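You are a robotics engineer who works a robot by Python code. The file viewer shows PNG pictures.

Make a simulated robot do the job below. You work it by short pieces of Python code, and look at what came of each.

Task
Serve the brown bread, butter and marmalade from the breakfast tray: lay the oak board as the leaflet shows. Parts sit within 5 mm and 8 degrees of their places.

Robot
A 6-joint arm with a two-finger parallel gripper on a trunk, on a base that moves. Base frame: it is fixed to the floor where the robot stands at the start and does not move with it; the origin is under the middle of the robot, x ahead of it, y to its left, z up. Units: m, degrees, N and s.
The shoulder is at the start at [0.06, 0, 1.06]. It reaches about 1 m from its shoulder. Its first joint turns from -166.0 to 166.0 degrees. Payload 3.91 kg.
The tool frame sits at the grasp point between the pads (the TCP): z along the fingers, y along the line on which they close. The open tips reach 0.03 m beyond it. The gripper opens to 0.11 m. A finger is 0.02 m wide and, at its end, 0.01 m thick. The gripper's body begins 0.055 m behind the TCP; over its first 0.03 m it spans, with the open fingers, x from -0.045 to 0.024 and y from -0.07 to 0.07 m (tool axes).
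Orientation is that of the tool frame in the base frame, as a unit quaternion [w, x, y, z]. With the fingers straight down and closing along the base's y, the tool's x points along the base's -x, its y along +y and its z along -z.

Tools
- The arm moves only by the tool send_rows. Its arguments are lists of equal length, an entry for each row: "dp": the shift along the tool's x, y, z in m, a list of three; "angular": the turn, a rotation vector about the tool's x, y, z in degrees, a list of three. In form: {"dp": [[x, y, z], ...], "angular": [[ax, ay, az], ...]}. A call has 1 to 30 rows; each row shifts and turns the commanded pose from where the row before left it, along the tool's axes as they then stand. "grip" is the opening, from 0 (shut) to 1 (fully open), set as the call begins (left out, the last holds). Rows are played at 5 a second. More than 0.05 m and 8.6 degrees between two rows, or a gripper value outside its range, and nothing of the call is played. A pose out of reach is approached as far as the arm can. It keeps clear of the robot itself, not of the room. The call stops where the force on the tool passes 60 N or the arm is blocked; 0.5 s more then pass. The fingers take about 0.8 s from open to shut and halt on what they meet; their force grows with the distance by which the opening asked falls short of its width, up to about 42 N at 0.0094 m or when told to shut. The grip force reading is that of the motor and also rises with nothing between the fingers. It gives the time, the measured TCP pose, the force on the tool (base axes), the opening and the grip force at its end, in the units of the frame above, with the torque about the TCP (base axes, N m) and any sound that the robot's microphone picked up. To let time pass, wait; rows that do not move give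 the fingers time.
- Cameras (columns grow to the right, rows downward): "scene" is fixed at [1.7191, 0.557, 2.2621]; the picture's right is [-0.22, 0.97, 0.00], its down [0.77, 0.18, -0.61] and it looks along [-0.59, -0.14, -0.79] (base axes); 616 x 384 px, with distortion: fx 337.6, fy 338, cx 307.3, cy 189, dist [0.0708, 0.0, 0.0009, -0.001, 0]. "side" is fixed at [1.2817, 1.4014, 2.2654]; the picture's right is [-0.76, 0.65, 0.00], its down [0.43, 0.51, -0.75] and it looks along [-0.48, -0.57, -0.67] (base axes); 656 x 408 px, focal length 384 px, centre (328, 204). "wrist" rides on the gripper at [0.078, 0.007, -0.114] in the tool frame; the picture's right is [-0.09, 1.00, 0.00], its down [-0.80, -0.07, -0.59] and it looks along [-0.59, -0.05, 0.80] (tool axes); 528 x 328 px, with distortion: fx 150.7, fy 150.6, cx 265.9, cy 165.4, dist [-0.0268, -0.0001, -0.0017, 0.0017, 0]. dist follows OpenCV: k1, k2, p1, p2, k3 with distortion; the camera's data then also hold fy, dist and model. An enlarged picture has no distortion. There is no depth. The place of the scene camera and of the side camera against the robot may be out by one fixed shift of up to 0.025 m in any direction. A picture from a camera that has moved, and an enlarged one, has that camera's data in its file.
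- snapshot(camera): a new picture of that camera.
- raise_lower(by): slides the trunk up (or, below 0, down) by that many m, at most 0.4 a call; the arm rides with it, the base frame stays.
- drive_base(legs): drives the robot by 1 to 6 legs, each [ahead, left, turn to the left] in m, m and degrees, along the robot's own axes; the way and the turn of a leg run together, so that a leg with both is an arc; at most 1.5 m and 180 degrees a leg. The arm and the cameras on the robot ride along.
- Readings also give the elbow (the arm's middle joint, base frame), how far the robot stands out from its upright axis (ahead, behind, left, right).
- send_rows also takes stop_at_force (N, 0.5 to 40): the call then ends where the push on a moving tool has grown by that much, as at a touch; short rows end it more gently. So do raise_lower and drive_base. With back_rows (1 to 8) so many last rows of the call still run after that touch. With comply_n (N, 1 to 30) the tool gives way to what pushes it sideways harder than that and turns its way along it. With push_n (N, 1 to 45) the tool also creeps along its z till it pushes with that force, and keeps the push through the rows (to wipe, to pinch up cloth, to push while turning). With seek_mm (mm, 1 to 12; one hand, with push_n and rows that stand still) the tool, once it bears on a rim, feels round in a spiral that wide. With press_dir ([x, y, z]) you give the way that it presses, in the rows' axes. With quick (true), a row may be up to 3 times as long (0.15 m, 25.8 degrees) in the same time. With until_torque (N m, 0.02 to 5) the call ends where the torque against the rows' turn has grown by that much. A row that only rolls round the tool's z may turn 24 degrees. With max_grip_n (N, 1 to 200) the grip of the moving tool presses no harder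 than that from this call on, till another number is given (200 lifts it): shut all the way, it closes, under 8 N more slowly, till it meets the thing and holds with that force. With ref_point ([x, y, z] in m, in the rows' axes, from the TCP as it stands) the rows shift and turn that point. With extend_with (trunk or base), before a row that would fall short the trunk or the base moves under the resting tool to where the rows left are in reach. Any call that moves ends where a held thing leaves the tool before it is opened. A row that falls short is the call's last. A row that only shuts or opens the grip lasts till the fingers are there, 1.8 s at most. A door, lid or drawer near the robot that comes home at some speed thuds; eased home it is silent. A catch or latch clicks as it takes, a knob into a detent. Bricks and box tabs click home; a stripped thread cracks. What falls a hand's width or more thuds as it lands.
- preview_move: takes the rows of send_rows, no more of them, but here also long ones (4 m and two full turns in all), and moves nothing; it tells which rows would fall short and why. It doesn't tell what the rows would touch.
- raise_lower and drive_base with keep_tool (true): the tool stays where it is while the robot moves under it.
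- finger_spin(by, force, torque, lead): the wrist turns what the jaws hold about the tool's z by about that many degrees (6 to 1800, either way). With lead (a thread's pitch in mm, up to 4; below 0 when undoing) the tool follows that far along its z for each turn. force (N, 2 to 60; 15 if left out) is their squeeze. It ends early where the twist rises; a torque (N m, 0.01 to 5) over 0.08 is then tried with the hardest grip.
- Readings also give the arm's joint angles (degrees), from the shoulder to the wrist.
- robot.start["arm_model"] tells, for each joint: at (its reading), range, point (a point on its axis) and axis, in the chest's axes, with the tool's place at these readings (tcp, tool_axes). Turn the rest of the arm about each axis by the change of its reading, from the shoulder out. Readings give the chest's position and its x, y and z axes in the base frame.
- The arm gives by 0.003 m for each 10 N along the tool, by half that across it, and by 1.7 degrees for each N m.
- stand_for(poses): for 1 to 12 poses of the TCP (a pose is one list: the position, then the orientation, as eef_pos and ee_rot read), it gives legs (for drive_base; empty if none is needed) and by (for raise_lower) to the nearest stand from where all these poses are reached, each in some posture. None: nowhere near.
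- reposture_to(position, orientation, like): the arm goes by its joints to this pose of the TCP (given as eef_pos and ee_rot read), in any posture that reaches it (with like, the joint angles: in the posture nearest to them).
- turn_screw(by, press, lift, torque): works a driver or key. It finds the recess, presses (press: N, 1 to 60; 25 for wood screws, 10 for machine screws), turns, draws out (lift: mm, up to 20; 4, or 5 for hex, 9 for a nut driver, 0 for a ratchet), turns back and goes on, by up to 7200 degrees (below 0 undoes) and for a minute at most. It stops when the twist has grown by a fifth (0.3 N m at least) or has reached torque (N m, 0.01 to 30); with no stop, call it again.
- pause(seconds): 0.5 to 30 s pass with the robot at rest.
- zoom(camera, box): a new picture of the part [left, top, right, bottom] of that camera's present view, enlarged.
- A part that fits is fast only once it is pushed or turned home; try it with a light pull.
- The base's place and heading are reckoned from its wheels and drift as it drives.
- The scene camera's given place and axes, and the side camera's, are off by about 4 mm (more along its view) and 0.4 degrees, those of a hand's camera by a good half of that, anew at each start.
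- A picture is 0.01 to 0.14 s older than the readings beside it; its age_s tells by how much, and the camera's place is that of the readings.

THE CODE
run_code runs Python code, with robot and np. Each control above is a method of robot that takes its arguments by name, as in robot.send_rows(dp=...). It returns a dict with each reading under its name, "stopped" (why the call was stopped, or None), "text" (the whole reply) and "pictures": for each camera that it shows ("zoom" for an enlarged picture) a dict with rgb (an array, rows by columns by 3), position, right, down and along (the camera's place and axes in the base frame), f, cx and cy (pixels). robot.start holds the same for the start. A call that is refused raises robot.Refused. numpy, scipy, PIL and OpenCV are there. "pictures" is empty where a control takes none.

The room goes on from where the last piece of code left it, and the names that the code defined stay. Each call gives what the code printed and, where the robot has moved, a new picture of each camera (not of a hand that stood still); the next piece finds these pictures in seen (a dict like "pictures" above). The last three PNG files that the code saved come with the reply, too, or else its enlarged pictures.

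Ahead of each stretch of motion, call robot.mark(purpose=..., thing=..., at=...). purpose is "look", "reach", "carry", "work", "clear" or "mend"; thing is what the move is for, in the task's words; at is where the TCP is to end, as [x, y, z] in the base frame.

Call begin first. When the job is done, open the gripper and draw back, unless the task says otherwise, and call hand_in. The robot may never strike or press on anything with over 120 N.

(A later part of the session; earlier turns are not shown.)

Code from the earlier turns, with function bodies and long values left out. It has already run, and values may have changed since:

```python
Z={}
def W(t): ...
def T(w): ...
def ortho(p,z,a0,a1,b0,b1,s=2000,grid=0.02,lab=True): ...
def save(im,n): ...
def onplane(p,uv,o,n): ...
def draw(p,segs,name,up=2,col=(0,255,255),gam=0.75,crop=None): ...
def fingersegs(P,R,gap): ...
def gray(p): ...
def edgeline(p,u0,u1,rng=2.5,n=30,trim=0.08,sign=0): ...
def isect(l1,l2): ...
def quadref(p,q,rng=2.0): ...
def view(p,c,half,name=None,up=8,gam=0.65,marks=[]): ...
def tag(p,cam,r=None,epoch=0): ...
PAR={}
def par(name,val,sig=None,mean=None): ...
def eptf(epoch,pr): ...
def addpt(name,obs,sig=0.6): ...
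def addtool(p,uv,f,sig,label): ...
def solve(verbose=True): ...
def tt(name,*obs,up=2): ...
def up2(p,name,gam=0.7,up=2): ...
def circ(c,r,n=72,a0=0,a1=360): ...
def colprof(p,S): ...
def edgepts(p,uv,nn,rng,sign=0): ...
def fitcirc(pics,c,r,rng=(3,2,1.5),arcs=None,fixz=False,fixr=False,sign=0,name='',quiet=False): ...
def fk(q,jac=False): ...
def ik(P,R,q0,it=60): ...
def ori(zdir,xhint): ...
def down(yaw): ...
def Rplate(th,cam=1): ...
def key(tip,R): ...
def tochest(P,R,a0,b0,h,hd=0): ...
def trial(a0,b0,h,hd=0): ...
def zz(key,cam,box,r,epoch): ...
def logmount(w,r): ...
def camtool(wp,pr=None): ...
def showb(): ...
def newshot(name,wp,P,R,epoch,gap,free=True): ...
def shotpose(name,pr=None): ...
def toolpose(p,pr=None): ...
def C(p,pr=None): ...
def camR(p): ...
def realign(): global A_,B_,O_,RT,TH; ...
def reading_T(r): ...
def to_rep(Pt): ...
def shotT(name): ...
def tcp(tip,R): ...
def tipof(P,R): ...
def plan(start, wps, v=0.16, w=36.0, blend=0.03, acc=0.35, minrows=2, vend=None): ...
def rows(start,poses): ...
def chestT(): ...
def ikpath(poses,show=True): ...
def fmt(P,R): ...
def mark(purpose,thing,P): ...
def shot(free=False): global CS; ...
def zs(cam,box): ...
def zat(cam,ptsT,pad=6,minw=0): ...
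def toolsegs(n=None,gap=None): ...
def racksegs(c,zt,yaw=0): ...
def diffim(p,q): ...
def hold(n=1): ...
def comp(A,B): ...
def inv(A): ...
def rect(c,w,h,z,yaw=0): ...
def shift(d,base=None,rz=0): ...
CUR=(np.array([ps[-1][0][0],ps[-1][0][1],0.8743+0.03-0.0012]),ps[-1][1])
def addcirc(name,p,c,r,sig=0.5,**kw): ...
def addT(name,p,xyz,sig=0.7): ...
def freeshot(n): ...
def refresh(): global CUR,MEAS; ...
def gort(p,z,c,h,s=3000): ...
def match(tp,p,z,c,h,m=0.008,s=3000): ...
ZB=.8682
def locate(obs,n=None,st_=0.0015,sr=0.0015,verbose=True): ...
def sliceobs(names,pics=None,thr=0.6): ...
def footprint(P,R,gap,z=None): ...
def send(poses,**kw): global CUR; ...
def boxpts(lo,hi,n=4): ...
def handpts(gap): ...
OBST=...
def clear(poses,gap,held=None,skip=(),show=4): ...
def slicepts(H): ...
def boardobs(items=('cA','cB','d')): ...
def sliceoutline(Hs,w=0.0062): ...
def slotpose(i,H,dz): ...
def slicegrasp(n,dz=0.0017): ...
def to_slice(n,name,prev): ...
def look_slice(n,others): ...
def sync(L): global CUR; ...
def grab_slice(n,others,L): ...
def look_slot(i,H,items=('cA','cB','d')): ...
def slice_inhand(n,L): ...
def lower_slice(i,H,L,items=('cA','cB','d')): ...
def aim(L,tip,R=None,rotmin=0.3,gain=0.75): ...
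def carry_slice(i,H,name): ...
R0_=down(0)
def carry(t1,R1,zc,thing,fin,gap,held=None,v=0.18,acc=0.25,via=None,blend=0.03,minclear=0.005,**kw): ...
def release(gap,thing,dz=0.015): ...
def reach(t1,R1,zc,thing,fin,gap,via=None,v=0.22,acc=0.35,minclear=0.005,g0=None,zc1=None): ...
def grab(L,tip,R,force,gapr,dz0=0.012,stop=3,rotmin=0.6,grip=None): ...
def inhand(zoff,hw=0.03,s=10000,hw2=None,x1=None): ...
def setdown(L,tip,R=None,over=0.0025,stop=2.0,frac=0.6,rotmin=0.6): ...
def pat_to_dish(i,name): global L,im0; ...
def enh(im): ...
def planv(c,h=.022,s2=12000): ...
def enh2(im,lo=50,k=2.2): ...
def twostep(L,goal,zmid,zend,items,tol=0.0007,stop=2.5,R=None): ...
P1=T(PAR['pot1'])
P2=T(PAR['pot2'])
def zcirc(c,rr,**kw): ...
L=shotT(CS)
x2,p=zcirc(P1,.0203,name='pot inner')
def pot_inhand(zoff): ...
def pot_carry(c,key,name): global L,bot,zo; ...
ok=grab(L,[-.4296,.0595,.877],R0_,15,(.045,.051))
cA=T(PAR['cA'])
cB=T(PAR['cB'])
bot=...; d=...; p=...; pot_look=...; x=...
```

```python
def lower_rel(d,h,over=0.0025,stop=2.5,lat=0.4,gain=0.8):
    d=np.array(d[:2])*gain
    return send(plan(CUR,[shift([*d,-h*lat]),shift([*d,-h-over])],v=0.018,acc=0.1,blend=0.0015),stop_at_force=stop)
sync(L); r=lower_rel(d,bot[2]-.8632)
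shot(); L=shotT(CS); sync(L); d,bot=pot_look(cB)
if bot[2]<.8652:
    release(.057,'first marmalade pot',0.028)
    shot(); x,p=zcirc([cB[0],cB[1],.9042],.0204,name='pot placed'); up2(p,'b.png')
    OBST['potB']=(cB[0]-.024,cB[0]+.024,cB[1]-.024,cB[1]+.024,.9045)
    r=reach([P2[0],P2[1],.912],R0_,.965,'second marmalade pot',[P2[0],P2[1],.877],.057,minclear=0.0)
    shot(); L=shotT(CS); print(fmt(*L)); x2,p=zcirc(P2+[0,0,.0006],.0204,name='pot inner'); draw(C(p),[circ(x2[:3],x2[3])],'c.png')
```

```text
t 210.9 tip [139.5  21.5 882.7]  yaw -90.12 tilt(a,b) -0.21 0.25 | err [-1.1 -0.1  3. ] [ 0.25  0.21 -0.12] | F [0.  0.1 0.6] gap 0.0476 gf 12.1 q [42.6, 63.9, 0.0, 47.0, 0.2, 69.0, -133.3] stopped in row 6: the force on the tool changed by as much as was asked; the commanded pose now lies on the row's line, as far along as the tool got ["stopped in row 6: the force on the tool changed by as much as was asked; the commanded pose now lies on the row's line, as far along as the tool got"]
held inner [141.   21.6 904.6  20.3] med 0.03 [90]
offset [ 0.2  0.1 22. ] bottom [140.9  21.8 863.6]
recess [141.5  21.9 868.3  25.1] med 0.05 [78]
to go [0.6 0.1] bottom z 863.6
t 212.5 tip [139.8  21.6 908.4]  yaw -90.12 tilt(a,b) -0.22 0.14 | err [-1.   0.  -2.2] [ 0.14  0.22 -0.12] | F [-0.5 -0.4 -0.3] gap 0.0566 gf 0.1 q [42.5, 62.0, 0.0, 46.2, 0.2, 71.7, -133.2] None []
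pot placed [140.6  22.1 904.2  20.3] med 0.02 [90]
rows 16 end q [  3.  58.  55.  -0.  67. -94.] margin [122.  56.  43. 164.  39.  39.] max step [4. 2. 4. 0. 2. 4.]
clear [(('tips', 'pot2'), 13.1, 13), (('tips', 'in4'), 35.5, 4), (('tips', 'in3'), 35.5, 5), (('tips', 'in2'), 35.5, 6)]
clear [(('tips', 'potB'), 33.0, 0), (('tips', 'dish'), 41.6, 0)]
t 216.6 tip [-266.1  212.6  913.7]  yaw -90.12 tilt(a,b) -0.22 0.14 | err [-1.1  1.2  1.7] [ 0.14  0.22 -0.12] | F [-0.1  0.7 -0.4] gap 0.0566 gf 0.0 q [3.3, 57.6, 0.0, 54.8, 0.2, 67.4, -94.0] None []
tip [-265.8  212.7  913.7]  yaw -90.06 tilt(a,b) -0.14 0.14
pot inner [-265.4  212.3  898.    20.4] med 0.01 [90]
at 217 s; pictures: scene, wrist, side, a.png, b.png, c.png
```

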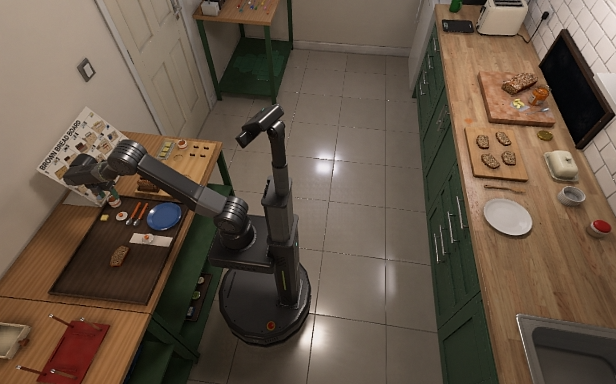

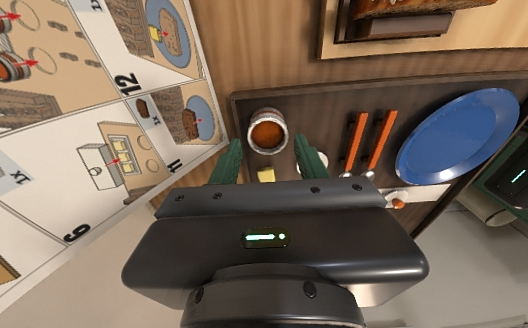

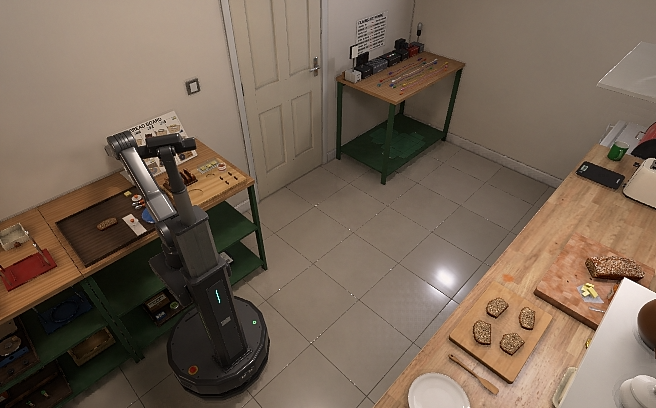

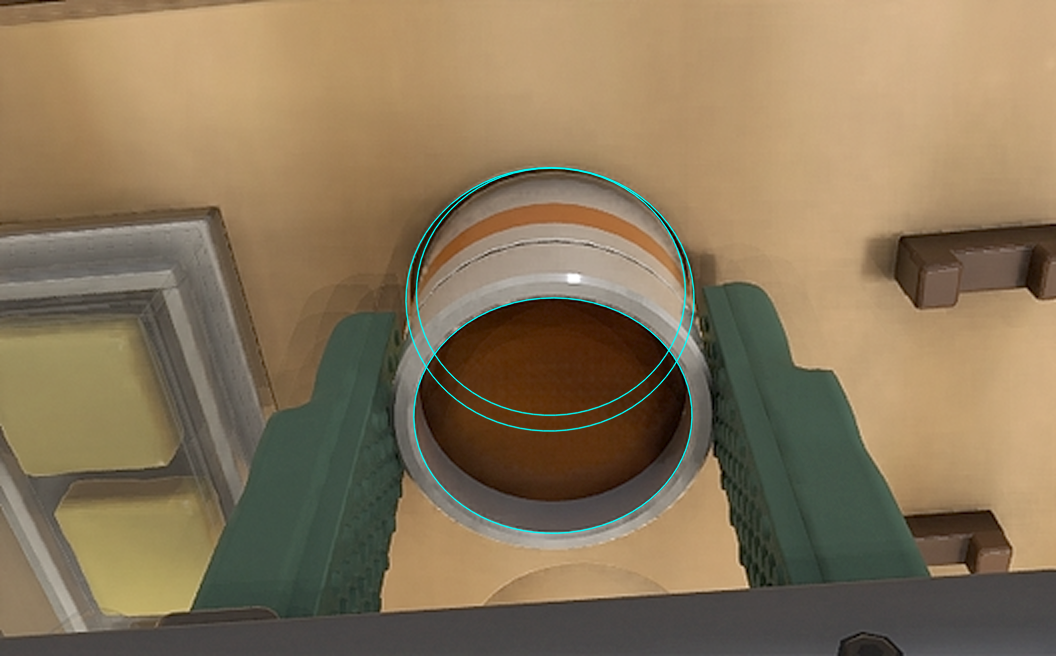

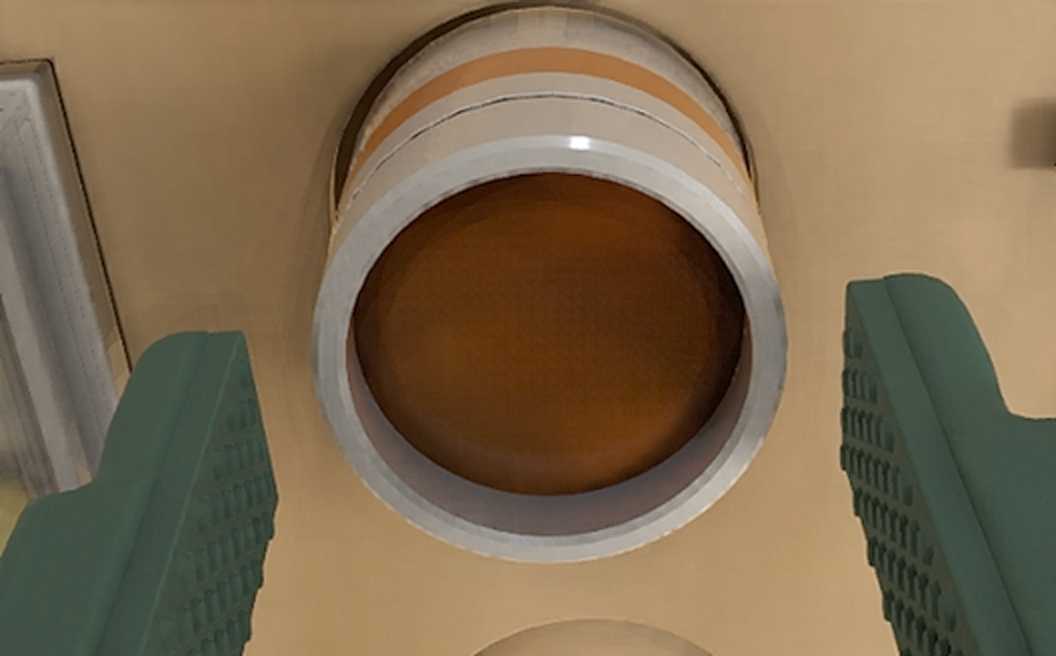

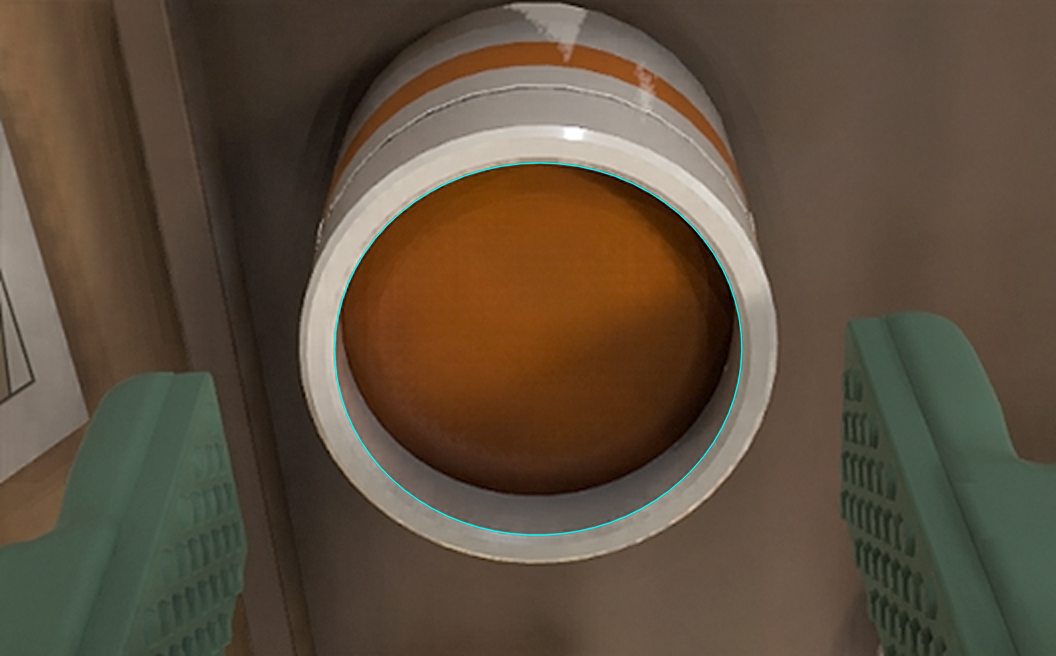

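```python
clear([(tcp([-.2654,.2123,.878],R0_),R0_)],.057,skip=('pot2','tray','table'))
ok=grab(L,[x2[0],x2[1],.878],R0_,15,(.045,.051)); print(ok)
if ok:
    pot_carry(cA,'pot2','second marmalade pot')
    d,bot=pot_look(cA)
```

```text
clear [(('tips', 'wallB'), 6.5, 0), (('tips', 'leaflet'), 21.1, 0), (('tips', 'wallR'), 28.2, 0), (('fing', 'leaflet'), 30.4, 0)]
t 218.8 tip [-266.1  211.5  877.2]  yaw -90.12 tilt(a,b) -0.22 0.14 | err [-0.6 -0.9 -0.8] [ 0.14  0.22 -0.12] | F [ 0.1 -0.3 -0.3] gap 0.0566 gf 0.0 q [3.4, 60.2, 0.0, 55.8, 0.2, 63.7, -94.1] None []
t 220.4 tip [-266.2  210.9  877.3]  yaw -89.89 tilt(a,b) -0.12 -0.10 | err [-0.7 -1.5 -0.7] [-0.1   0.12  0.11] | F [ 0.8 -0.3  0.4] gap 0.0475 gf 11.9 q [3.4, 60.3, 0.0, 55.8, 0.2, 63.9, -94.1] None ['mean force: [-0.01, -0.15, -0.03]']
True
tip [-265.8  211.3  877.7]  yaw -89.96 tilt(a,b) -0.13 -0.09
held inner [-266.2  211.5  898.    20.3] med 0.02 [90]
offset [-0.4  0.1 20.3] bottom [-266.3  211.4  857. ]
rows 22 end q [  37.   56.   61.    0.   63. -128.] margin [127.  58.  51. 164.  41.  44.] max step [3. 2. 2. 0. 3. 3.]
clear [(('held', 'board'), 9.0, 18), (('tips', 'dish'), 20.1, 18), (('tips', 'rests'), 26.1, 18), (('held', 'table'), 26.2, 18)]
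t 225.8 tip [ 57.2  20.9 897. ]  yaw -90.01 tilt(a,b) -0.24 -0.09 | err [-0.3 -1.3 -1.3] [-0.09  0.24 -0.01] | F [ 0.3  0.3 -2.2] gap 0.0475 gf 11.9 q [37.1, 55.7, 0.0, 61.6, 0.1, 62.8, -127.8] None []
tip [ 57.9  20.8 897.7]  yaw -90.02 tilt(a,b) -0.25 -0.13
held inner [ 57.6  21.  918.   20.4] med 0.02 [90]
offset [-0.4  0.1 20.3] bottom [ 57.4  20.9 877. ]
recess [ 56.7  21.7 868.2  25.1] med 0.05 [90]
to go [-0.7  0.8] bottom z 877.0
at 226 s; pictures: scene, wrist, side, a.png
```

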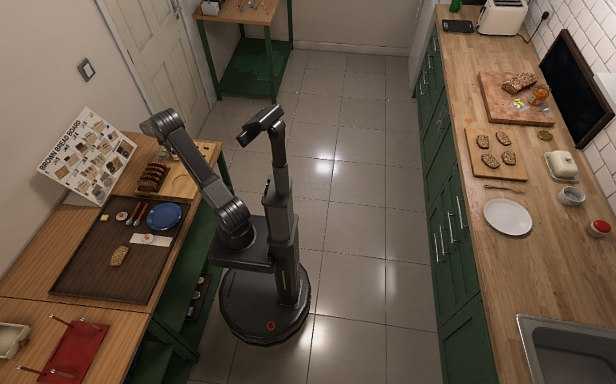

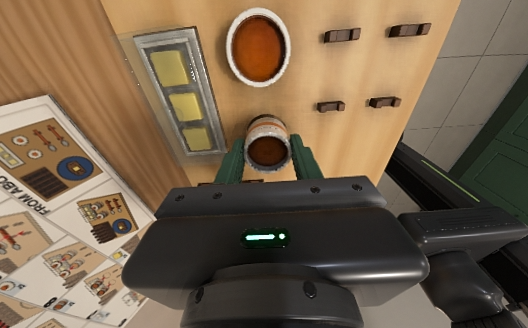

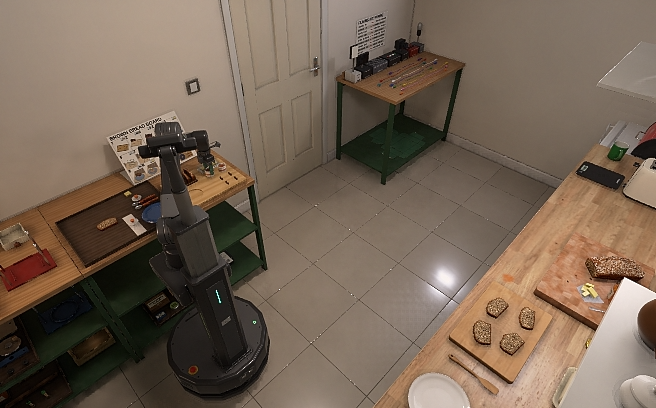

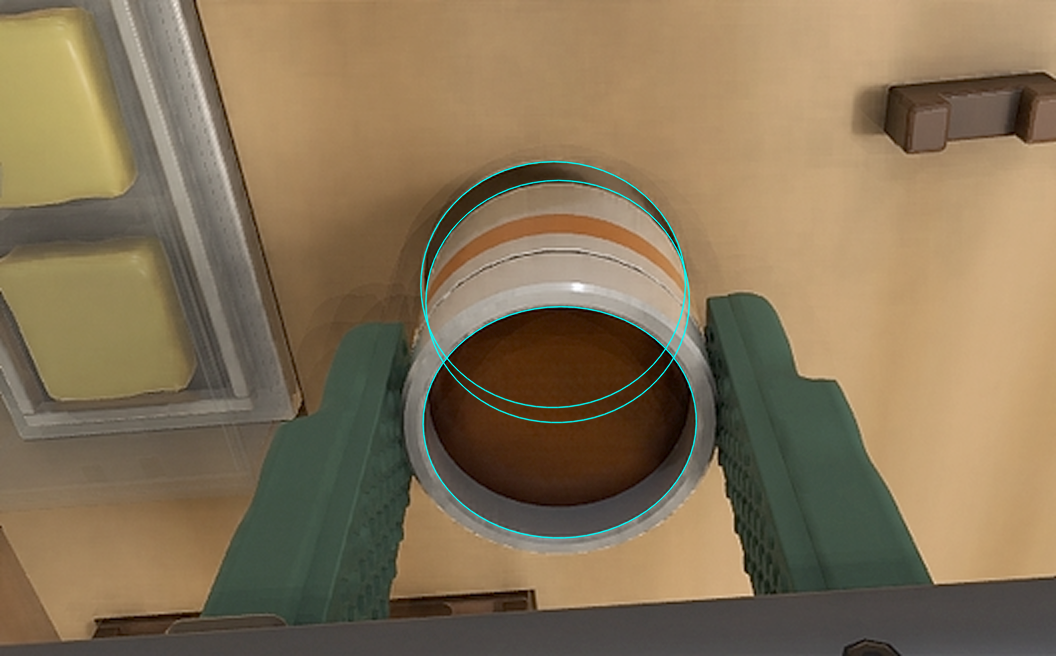

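```python
sync(L); r=lower_rel(d,bot[2]-.8632)
shot(); L=shotT(CS); sync(L); d,bot=pot_look(cA)
Z['w_rests']=zat('wrist',[[.07,-.125,.868],[.16,-.125,.868],[.07,-.03,.885],[.16,-.03,.885]])
if bot[2]<.8652:
    release(.057,'second marmalade pot',0.028)
    shot(); x,p=zcirc([cA[0],cA[1],.9042],.0204,name='pot placed'); x,p=zcirc([cB[0],cB[1],.9042],.0204,name='pot B')
    Z['w_rests2']=zat('wrist',[[.07,-.125,.868],[.16,-.125,.868],[.07,-.03,.885],[.16,-.03,.885]])
    OBST['potA']=(cA[0]-.024,cA[0]+.024,cA[1]-.024,cA[1]+.024,.9045)
    L1=T(PAR['lid1']); L2_=T(PAR['lid2'])
    r=reach([L1[0],L1[1],.894],R0_,.955,'first pot lid',[L1[0],L1[1],.869],.027,minclear=0.0,zc1=.94)
    shot(); L=shotT(CS); print(fmt(*L)); x2,p=zcirc([L1[0],L1[1],.8655],.0248,name='lid'); draw(C(p),[circ(x2[:3],x2[3])],'c.png')
```

```text
t 227.7 tip [ 56.8  21.5 883.5]  yaw -90.01 tilt(a,b) -0.24 -0.09 | err [-0.6  0.1  2. ] [-0.09  0.24 -0.01] | F [0.  0.9 0.2] gap 0.0475 gf 11.6 q [36.9, 56.9, 0.0, 61.9, 0.1, 61.3, -127.7] stopped in row 6: the force on the tool changed by as much as was asked; the commanded pose now lies on the row's line, as far along as the tool got ["stopped in row 6: the force on the tool changed by as much as was asked; the commanded pose now lies on the row's line, as far along as the tool got"]
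held inner [ 56.8  22.1 904.2  20.4] med 0.02 [90]
offset [-0.4  0.1 20.3] bottom [ 56.7  22.  863.2]
recess [ 57.1  21.2 868.2  25.1] med 0.16 [90]
to go [ 0.4 -0.9] bottom z 863.2
t 229.4 tip [ 56.1  22.  911.5]  yaw -90.01 tilt(a,b) -0.35 -0.08 | err [-1.1  0.1 -0.5] [-0.08  0.35 -0.01] | F [-0.3  0.3 -0.2] gap 0.0569 gf 0.1 q [36.9, 54.7, 0.0, 61.1, 0.1, 64.4, -127.7] None []
pot placed [ 57.4  22.8 904.2  20.2] med 0.01 [90]
pot B [140.1  21.6 904.2  20.2] med 0.01 [90]
rows 17 end q [-18.  36. 104.  -0.  40. -72.] margin [127.  63.  48. 164.  48.  44.] max step [6. 3. 6. 0. 3. 6.]
clear [(('tips', 'lid1'), 13.2, 14), (('tips', 'in3'), 21.8, 3), (('tips', 'in2'), 21.8, 3), (('tips', 'in1'), 21.8, 4)]
clear [(('tips', 'in3'), 21.2, 4), (('tips', 'in2'), 21.2, 4)]
t 233.9 tip [-434.9  -23.8  892.4]  yaw -90.01 tilt(a,b) -0.36 -0.20 | err [-1.1  0.5 -1.6] [-0.2   0.36 -0.01] | F [0.4 0.2 0. ] gap 0.0268 gf 0.0 q [-17.6, 36.3, 0.0, 103.4, 0.4, 40.3, -73.3] None []
tip [-434.3  -23.7  893.1]  yaw -89.97 tilt(a,b) -0.25 -0.19
lid [-434.9  -24.1  865.5   24.7] med 0.11 [83]
at 234 s; pictures: scene, wrist, side, a.png, c.png
```

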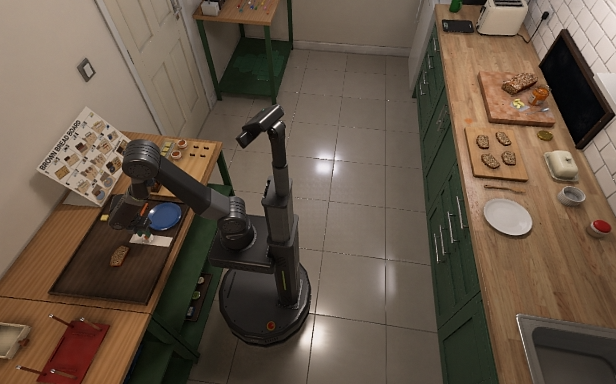

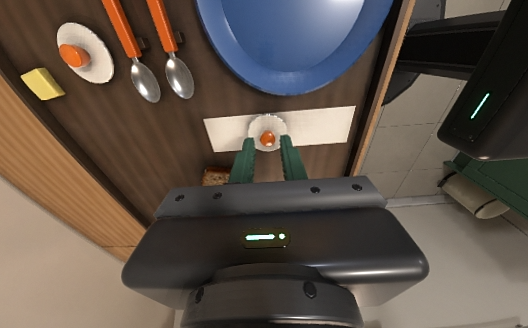

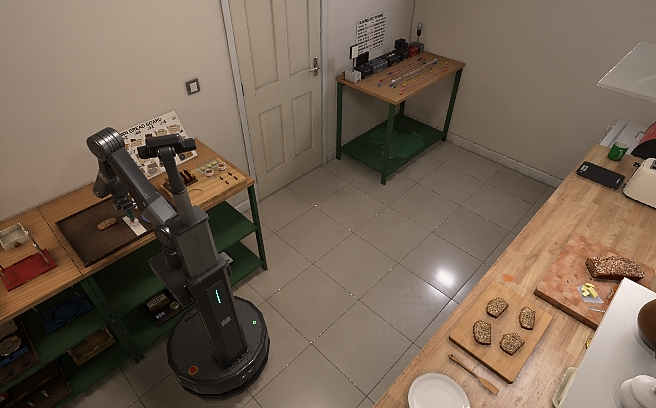

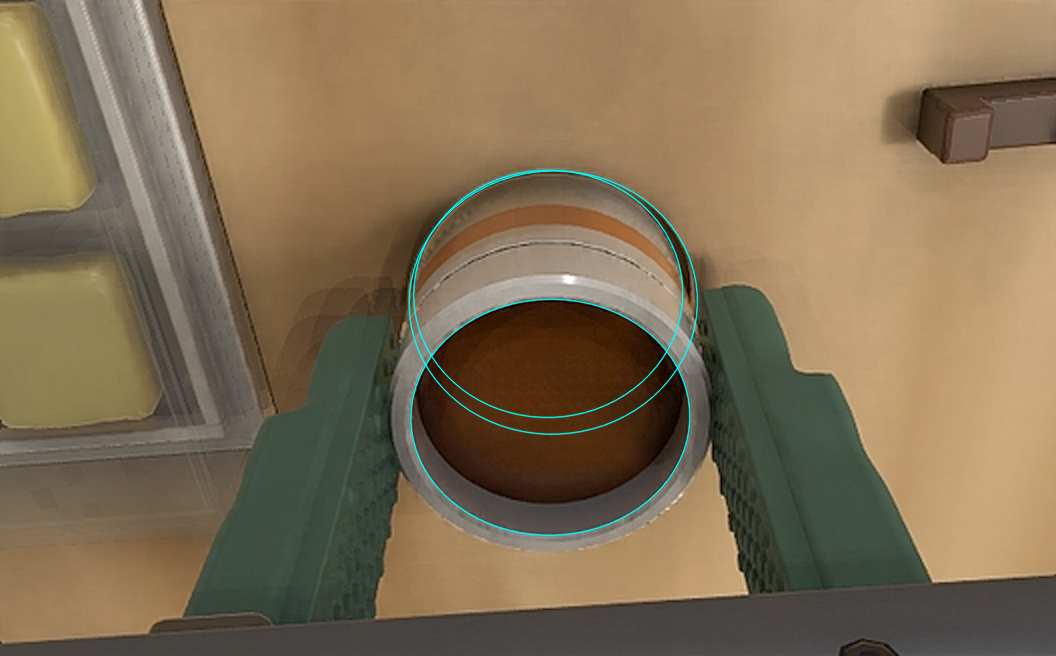

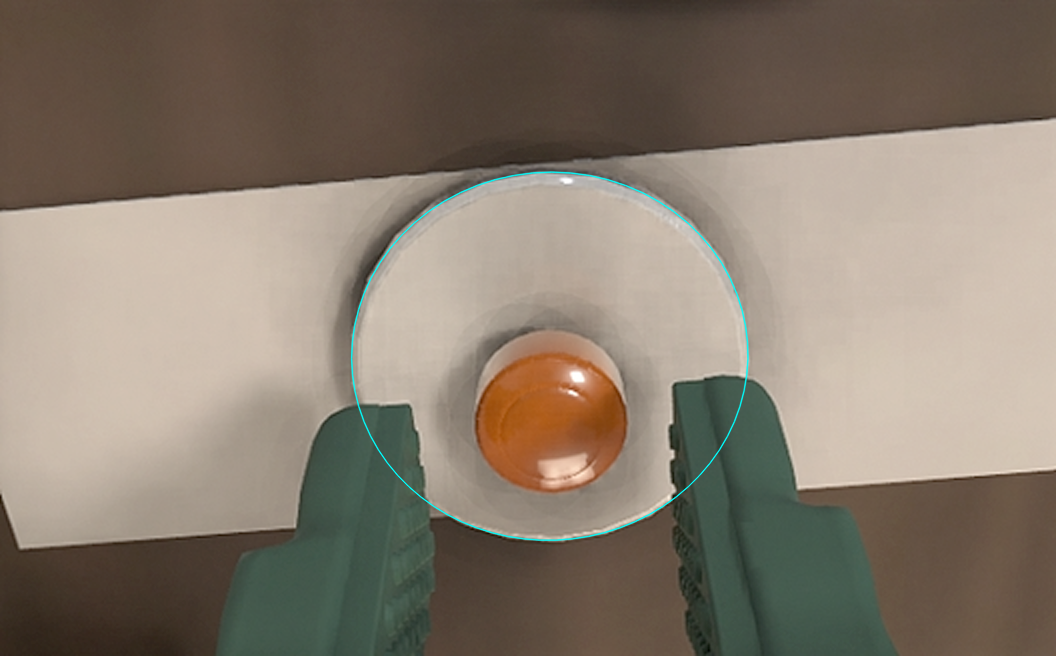

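```python
def lid_inhand():
    t=tipof(*shotT(CS)); x,p=zcirc([t[0],t[1],t[2]+zo],.0248,name='held lid',arcs=[(-70,70)],fixr=True)
    k,p=zcirc([x[0],x[1],x[2]+.0135],.0088,name='knob'); print('offset',((x[:3]-t)*1000).round(1)); return x,k
def lid_carry(c,key,name,ztop):
    global L,zo
    shot(); LG=shotT(CS); sync(LG); zo=ztop-tipof(*LG)[2]; print(fmt(*LG)); x,k=lid_inhand(); off=x[:3]-tipof(*LG); OBST.pop(key)
    held=boxpts([-.025,-.025,.033],[.025,.025,.042])
    r=carry([c[0]-off[0]-.0005,c[1]-off[1],.9045+.008+.0085-zo],R0_,.965,name,[c[0],c[1],.9078-zo],.018,held,v=0.19,acc=0.28,minclear=0.002)
    shot(); L=shotT(CS); print(fmt(*L))
def lid_look(c):
    x,k=lid_inhand(); xr,p2=zcirc([c[0],c[1],.9038],.0239,name='pot outer',arcs=[(-55,55)],fixr=True)
    xi,p2=zcirc([xr[0],xr[1],.9042],.0204,name='pot inner',arcs=[(-45,45)],fixr=True)
    p3=zat('wrist',[[c[0]+x_,c[1]+y_,z_] for x_ in(-.035,.035) for y_ in(-.04,.04) for z_ in(.89,x[2]+.015)])
    draw(C(p3),[circ(x[:3],x[3]),circ(xr[:3],xr[3]),circ(xi[:3],xi[3]),circ(k[:3],k[3])],'a.png'); return x,xi
ok=grab(L,[x2[0],x2[1],.8697],R0_,10,(.014,.020)); print(ok)
PB=np.array([.1412,.0217]); PA=np.array([.0576,.0229])
if ok:
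    lid_carry(PB,'lid1','first pot lid',.8655); x,xi=lid_look(PB-[.0005,0])
```

```text
t 235.5 tip [-435.9  -23.8  870.5]  yaw -90.01 tilt(a,b) -0.25 -0.21 | err [-1.1  0.2  0.8] [-0.21  0.25 -0.01] | F [-0.4  0.4  0. ] gap 0.0268 gf 0.1 q [-17.7, 39.3, 0.0, 104.0, 0.5, 36.8, -73.4] None []
t 236.8 tip [-433.   -23.4  870.1]  yaw -90.01 tilt(a,b) -0.23 0.02 | err [1.8 0.6 0.4] [ 0.02  0.23 -0.01] | F [-0.1 -0.2  0.9] gap 0.0172 gf 9.9 q [-17.7, 39.3, 0.0, 104.0, 0.3, 36.6, -73.3] None ['mean force: [-0.11, -0.11, 0.22]']
True
tip [-433.5  -22.9  870.6]  yaw -89.97 tilt(a,b) -0.17 0.03
held lid [-434.1  -22.9  865.5   24.8] med 0.18 [88]
knob [-435.   -22.7  879.     9.1] med 0.11 [87]
offset [-0.6  0.  -5.1]
rows 23 end q [  43.   61.   45.    0.   74. -133.] margin [121.  57.  42. 164.  39.  39.] max step [5. 4. 7. 0. 5. 5.]
clear [(('held', 'potB'), 9.6, 19), (('tips', 'potB'), 21.1, 19), (('held', 'in4'), 24.1, 12), (('held', 'in3'), 24.5, 11)]
t 242.3 tip [140.2  19.5 925.7]  yaw -90.01 tilt(a,b) -0.34 0.03 | err [-1.1 -2.2 -0.5] [ 0.03  0.34 -0.01] | F [0.5 0.1 0.3] gap 0.0172 gf 8.8 q [42.7, 60.9, 0.0, 45.7, 0.2, 73.5, -133.4] None []
tip [140.6  19.5 925.2]  yaw -90.00 tilt(a,b) -0.31 -0.01
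held lid [140.6  19.5 920.   24.8] med 0.09 [86]
knob [140.9  19.5 933.5  10.2] med 0.28 [80]
offset [-0.1  0.  -5.1]
pot outer [138.6  21.7 903.8  23.9] med 0.07 [88]
pot inner [139.2  21.6 904.2  20.4] med 0.22 [85]
at 242 s; pictures: scene, wrist, side, a.png
```

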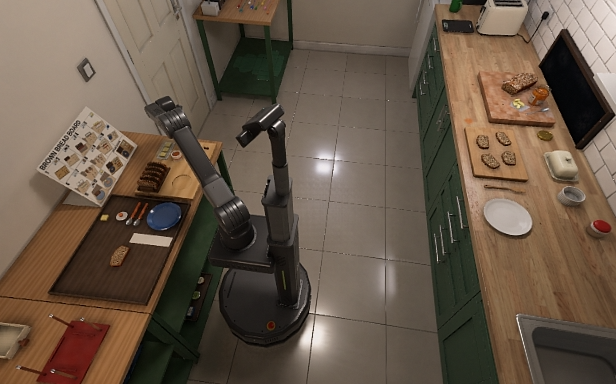

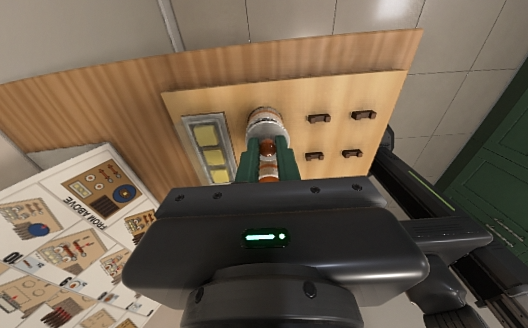

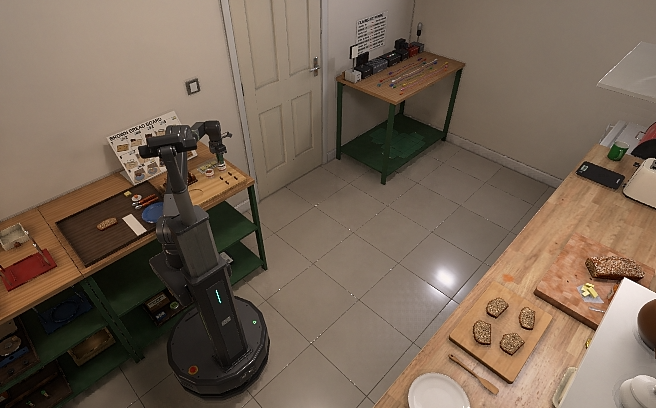

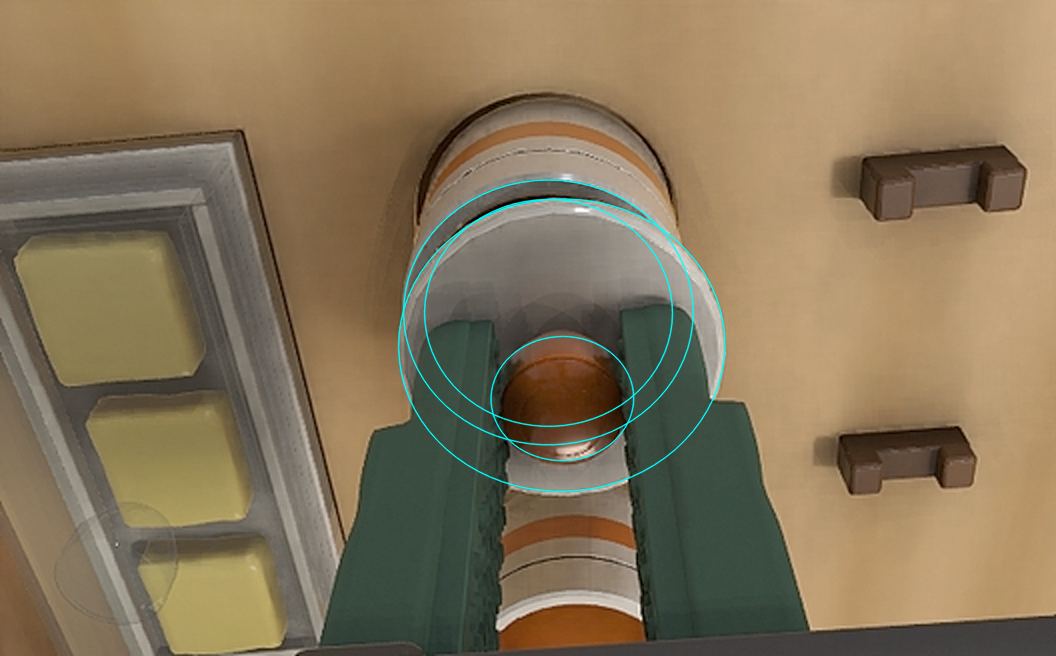

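```python
def pot_centre(c,rel):
    xr,p=zcirc([c[0],c[1],ZB],.0251,name='recess',arcs=[(-50,50)],fixr=True,sign=0); return xr[:2]+rel,xr
pc,xr=pot_centre(cB-[.0012,.0003,0],np.array([-.0006,-.0001]))
p3=zat('wrist',[[cB[0]+x_,cB[1]+y_,z_] for x_ in(0,.035) for y_ in(-.03,.03) for z_ in(.868,.92)])
draw(C(p3),[circ(xr[:3],xr[3]),circ([*pc,.9038],.0239),circ([*pc,.9042],.0204)],'a.png')
print(pc*1000,(pc-(tipof(*L)[:2]+[-.0004,0]))*1000)
```

```text
recess [140.6  22.1 868.2  25.1] med 0.03 [90]
[140.03512518  21.99064311] [-0.20263713  2.51664485]
at 242 s; pictures: a.png
```

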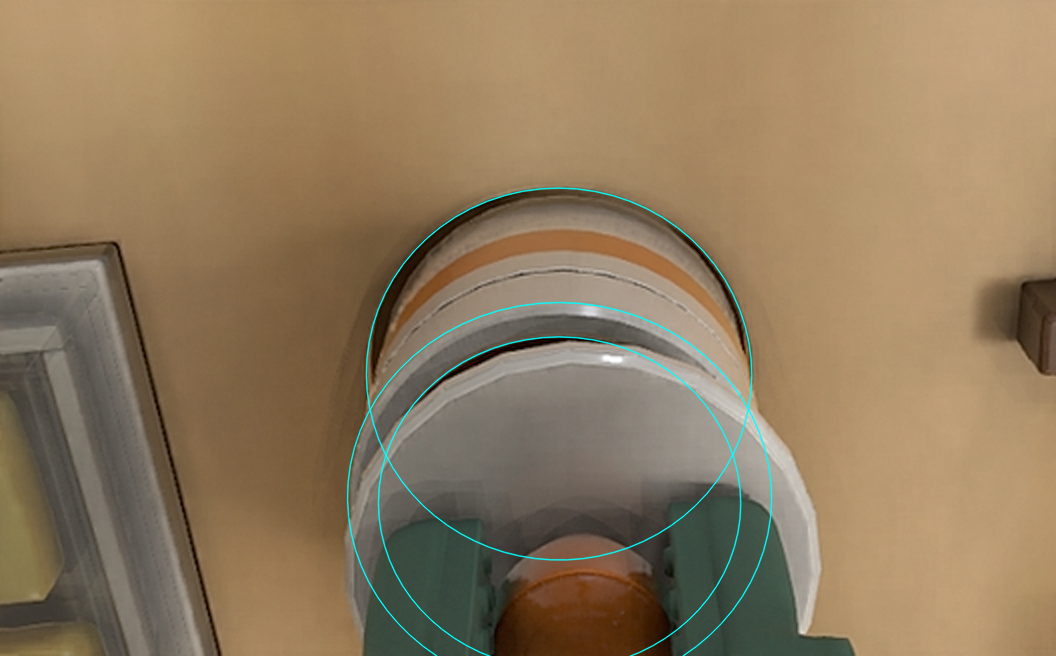

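```python
def lid_seat(c,rel,off,L):
    sync(L); pc,xr=pot_centre(c-[.001,0,0],rel); d=pc-(tipof(*L)[:2]+off); h=tipof(*L)[2]+zo-.0075-.9042; print('to go',(d*1000).round(1),'gap',round(h*1000,1))
    if np.abs(d).max()>0.0009:
        r=send(plan(CUR,[shift([*(d*0.8),-(h-.0025)])],v=0.025,acc=0.12))
        shot(); L=shotT(CS); sync(L); pc,xr=pot_centre(c-[.001,0,0],rel); d=pc-(tipof(*L)[:2]+off); h=tipof(*L)[2]+zo-.0075-.9042; print('to go',(d*1000).round(1),'gap',round(h*1000,1))
    if np.abs(d).max()>0.002: return L,False
    if np.abs(d).max()<0.0004: d=d*0
    r=lower_rel(d,h+.006,stop=2.0,lat=0.15,gain=0.7)
    shot(); L=shotT(CS); sync(L); print('disc z',round((tipof(*L)[2]+zo)*1000,1)); x,xi=lid_look(pc)
    return L,tipof(*L)[2]+zo<.9085
L,ok=lid_seat(cB,np.array([-.0006,-.0001]),np.array([-.0004,0]),L); print(ok)
p=zat('side',[[.02,-.02,.868],[.19,.08,.93],[.19,-.02,.868],[.02,.08,.868]],minw=70); up2(p,'b.png')
```

```text
recess [140.6  22.1 868.2  25.1] med 0.04 [90]
to go [-0.2  2.5] gap 8.3
t 243.2 tip [140.8  22.1 919.3]  yaw -90.01 tilt(a,b) -0.34 0.03 | err [ 0.3  0.7 -0.1] [ 0.03  0.34 -0.01] | F [ 0.2 -0.   0.5] gap 0.0172 gf 9.1 q [42.5, 61.6, 0.0, 45.3, 0.2, 73.2, -133.2] None []
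recess [141.5  22.5 868.2  25.1] med 0.05 [90]
to go [ 0.3 -0.4] gap 2.0
t 244.7 tip [141.4  23.1 911.6]  yaw -90.01 tilt(a,b) -0.34 0.03 | err [0.2 0.6 3.2] [ 0.03  0.34 -0.01] | F [-0.2  0.   0.5] gap 0.0172 gf 9.4 q [42.5, 62.1, 0.0, 45.5, 0.2, 72.4, -133.3] stopped in row 4: the force on the tool changed by as much as was asked; the commanded pose now lies on the row's line, as far along as the tool got ["stopped in row 4: the force on the tool changed by as much as was asked; the commanded pose now lies on the row's line, as far along as the tool got"]
disc z 906.4
held lid [139.2  23.4 906.4  24.8] med 0.16 [83]
knob [139.9  22.9 919.9   9. ] med 0.12 [87]
offset [-2.2  0.7 -5.1]
pot outer [139.2  23.1 903.8  23.9] med 0.06 [90]
pot inner [140.   21.2 904.2  20.4] med 0.19 [76]
True
at 245 s; pictures: scene, wrist, side, a.png, b.png
```

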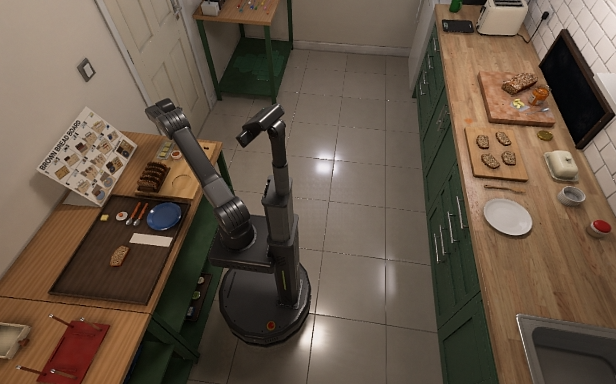

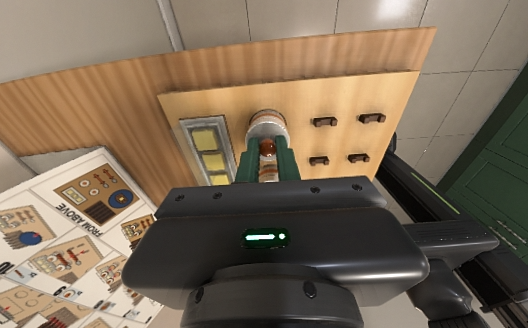

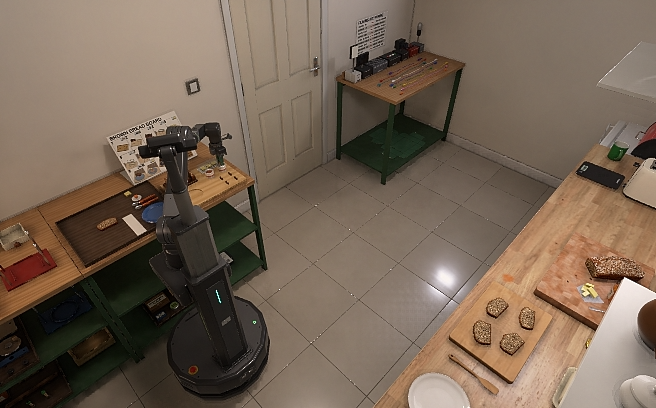

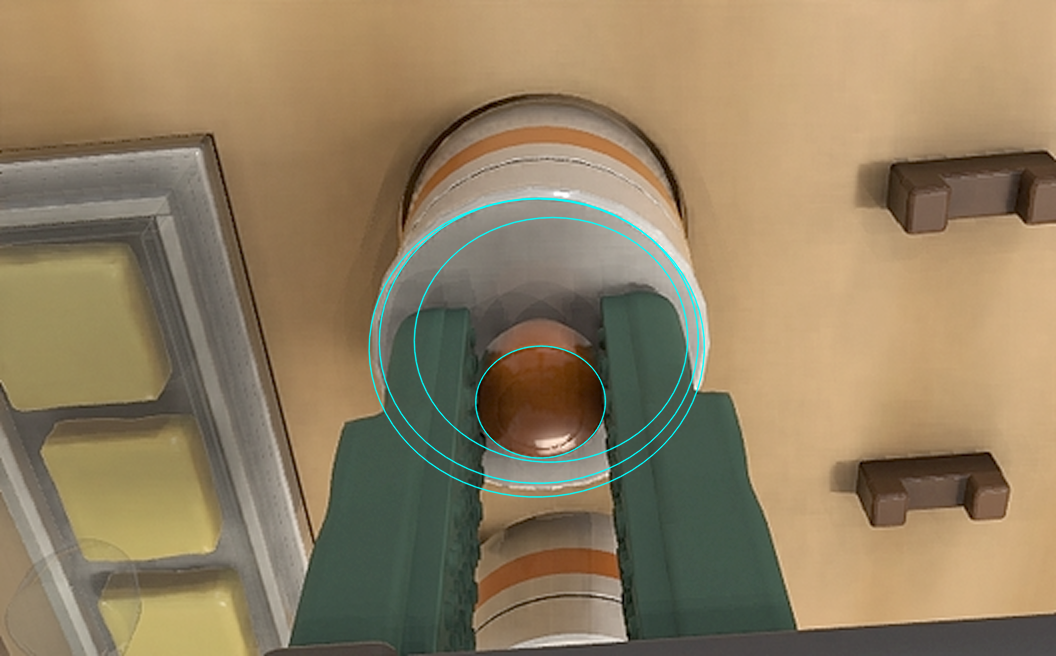

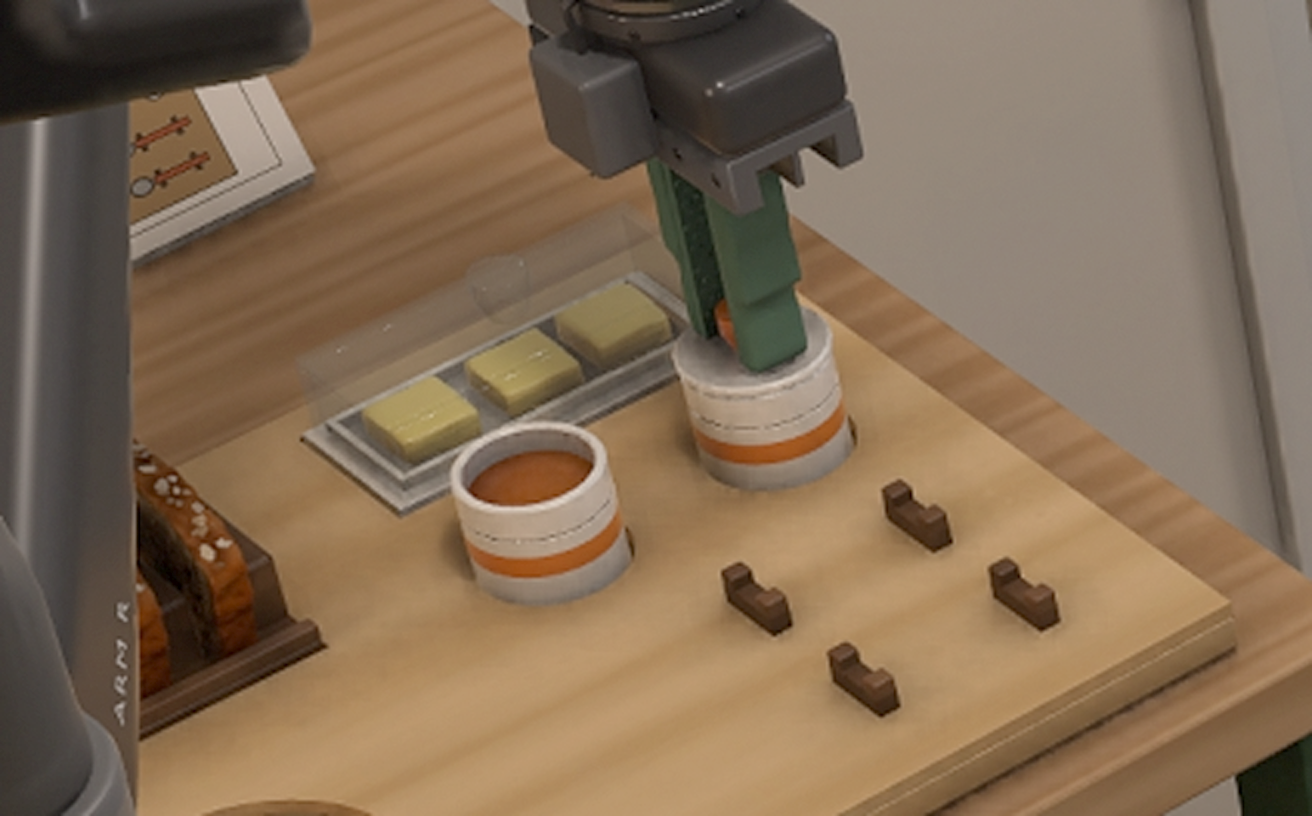

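```python
release(.027,'first pot lid',0.018)
OBST['knobB']=(cB[0]-.01,cB[0]+.01,cB[1]-.01,cB[1]+.01,.922); OBST['potB']=OBST['potB'][:4]+(.908,)
r=reach([L2_[0],L2_[1],.893],R0_,.96,'second pot lid',[L2_[0],L2_[1],.869],.027,minclear=0.0,zc1=.95)
shot(); L=shotT(CS); print(fmt(*L)); x2,p=zcirc([L2_[0],L2_[1],.8648],.0248,name='lid'); draw(C(p),[circ(x2[:3],x2[3])],'c.png')
Z['w_spoons']=zat('wrist',[[-.39,.04,.857],[-.24,.04,.857],[-.39,.11,.88],[-.24,.11,.88]])
```

```text
t 246.3 tip [141.3  22.6 930.7]  yaw -90.01 tilt(a,b) -0.34 0.03 | err [-0.2 -0.1  1.1] [ 0.03  0.34 -0.01] | F [ 1.  -0.2 -0.7] gap 0.0269 gf 0.3 q [42.5, 60.9, 0.0, 44.9, 0.2, 74.3, -133.2] None []
rows 17 end q [ -3.  51.  73.  -0.  56. -87.] margin [122.  57.  43. 164.  39.  39.] max step [4. 3. 6. 0. 3. 4.]
clear [(('tips', 'lid2'), 12.1, 14), (('tips', 'in0'), 23.9, 7), (('tips', 'in1'), 24.8, 6), (('tips', 'in2'), 25.7, 5)]
clear [(('tips', 'knobB'), 27.4, 0), (('tips', 'in4'), 31.0, 4)]
t 250.8 tip [-335.5  144.9  893.7]  yaw -90.01 tilt(a,b) -0.34 0.03 | err [-0.5 -0.5  0.7] [ 0.03  0.34 -0.01] | F [ 0.5  1.1 -0.2] gap 0.0269 gf 0.1 q [-3.1, 50.8, 0.0, 72.7, 0.3, 56.4, -87.8] None []
tip [-336.2  144.4  894.2]  yaw -89.93 tilt(a,b) -0.33 -0.01
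lid [-335.8  146.5  864.8   24.8] med 0.06 [88]
at 251 s; pictures: scene, wrist, side, c.png
```

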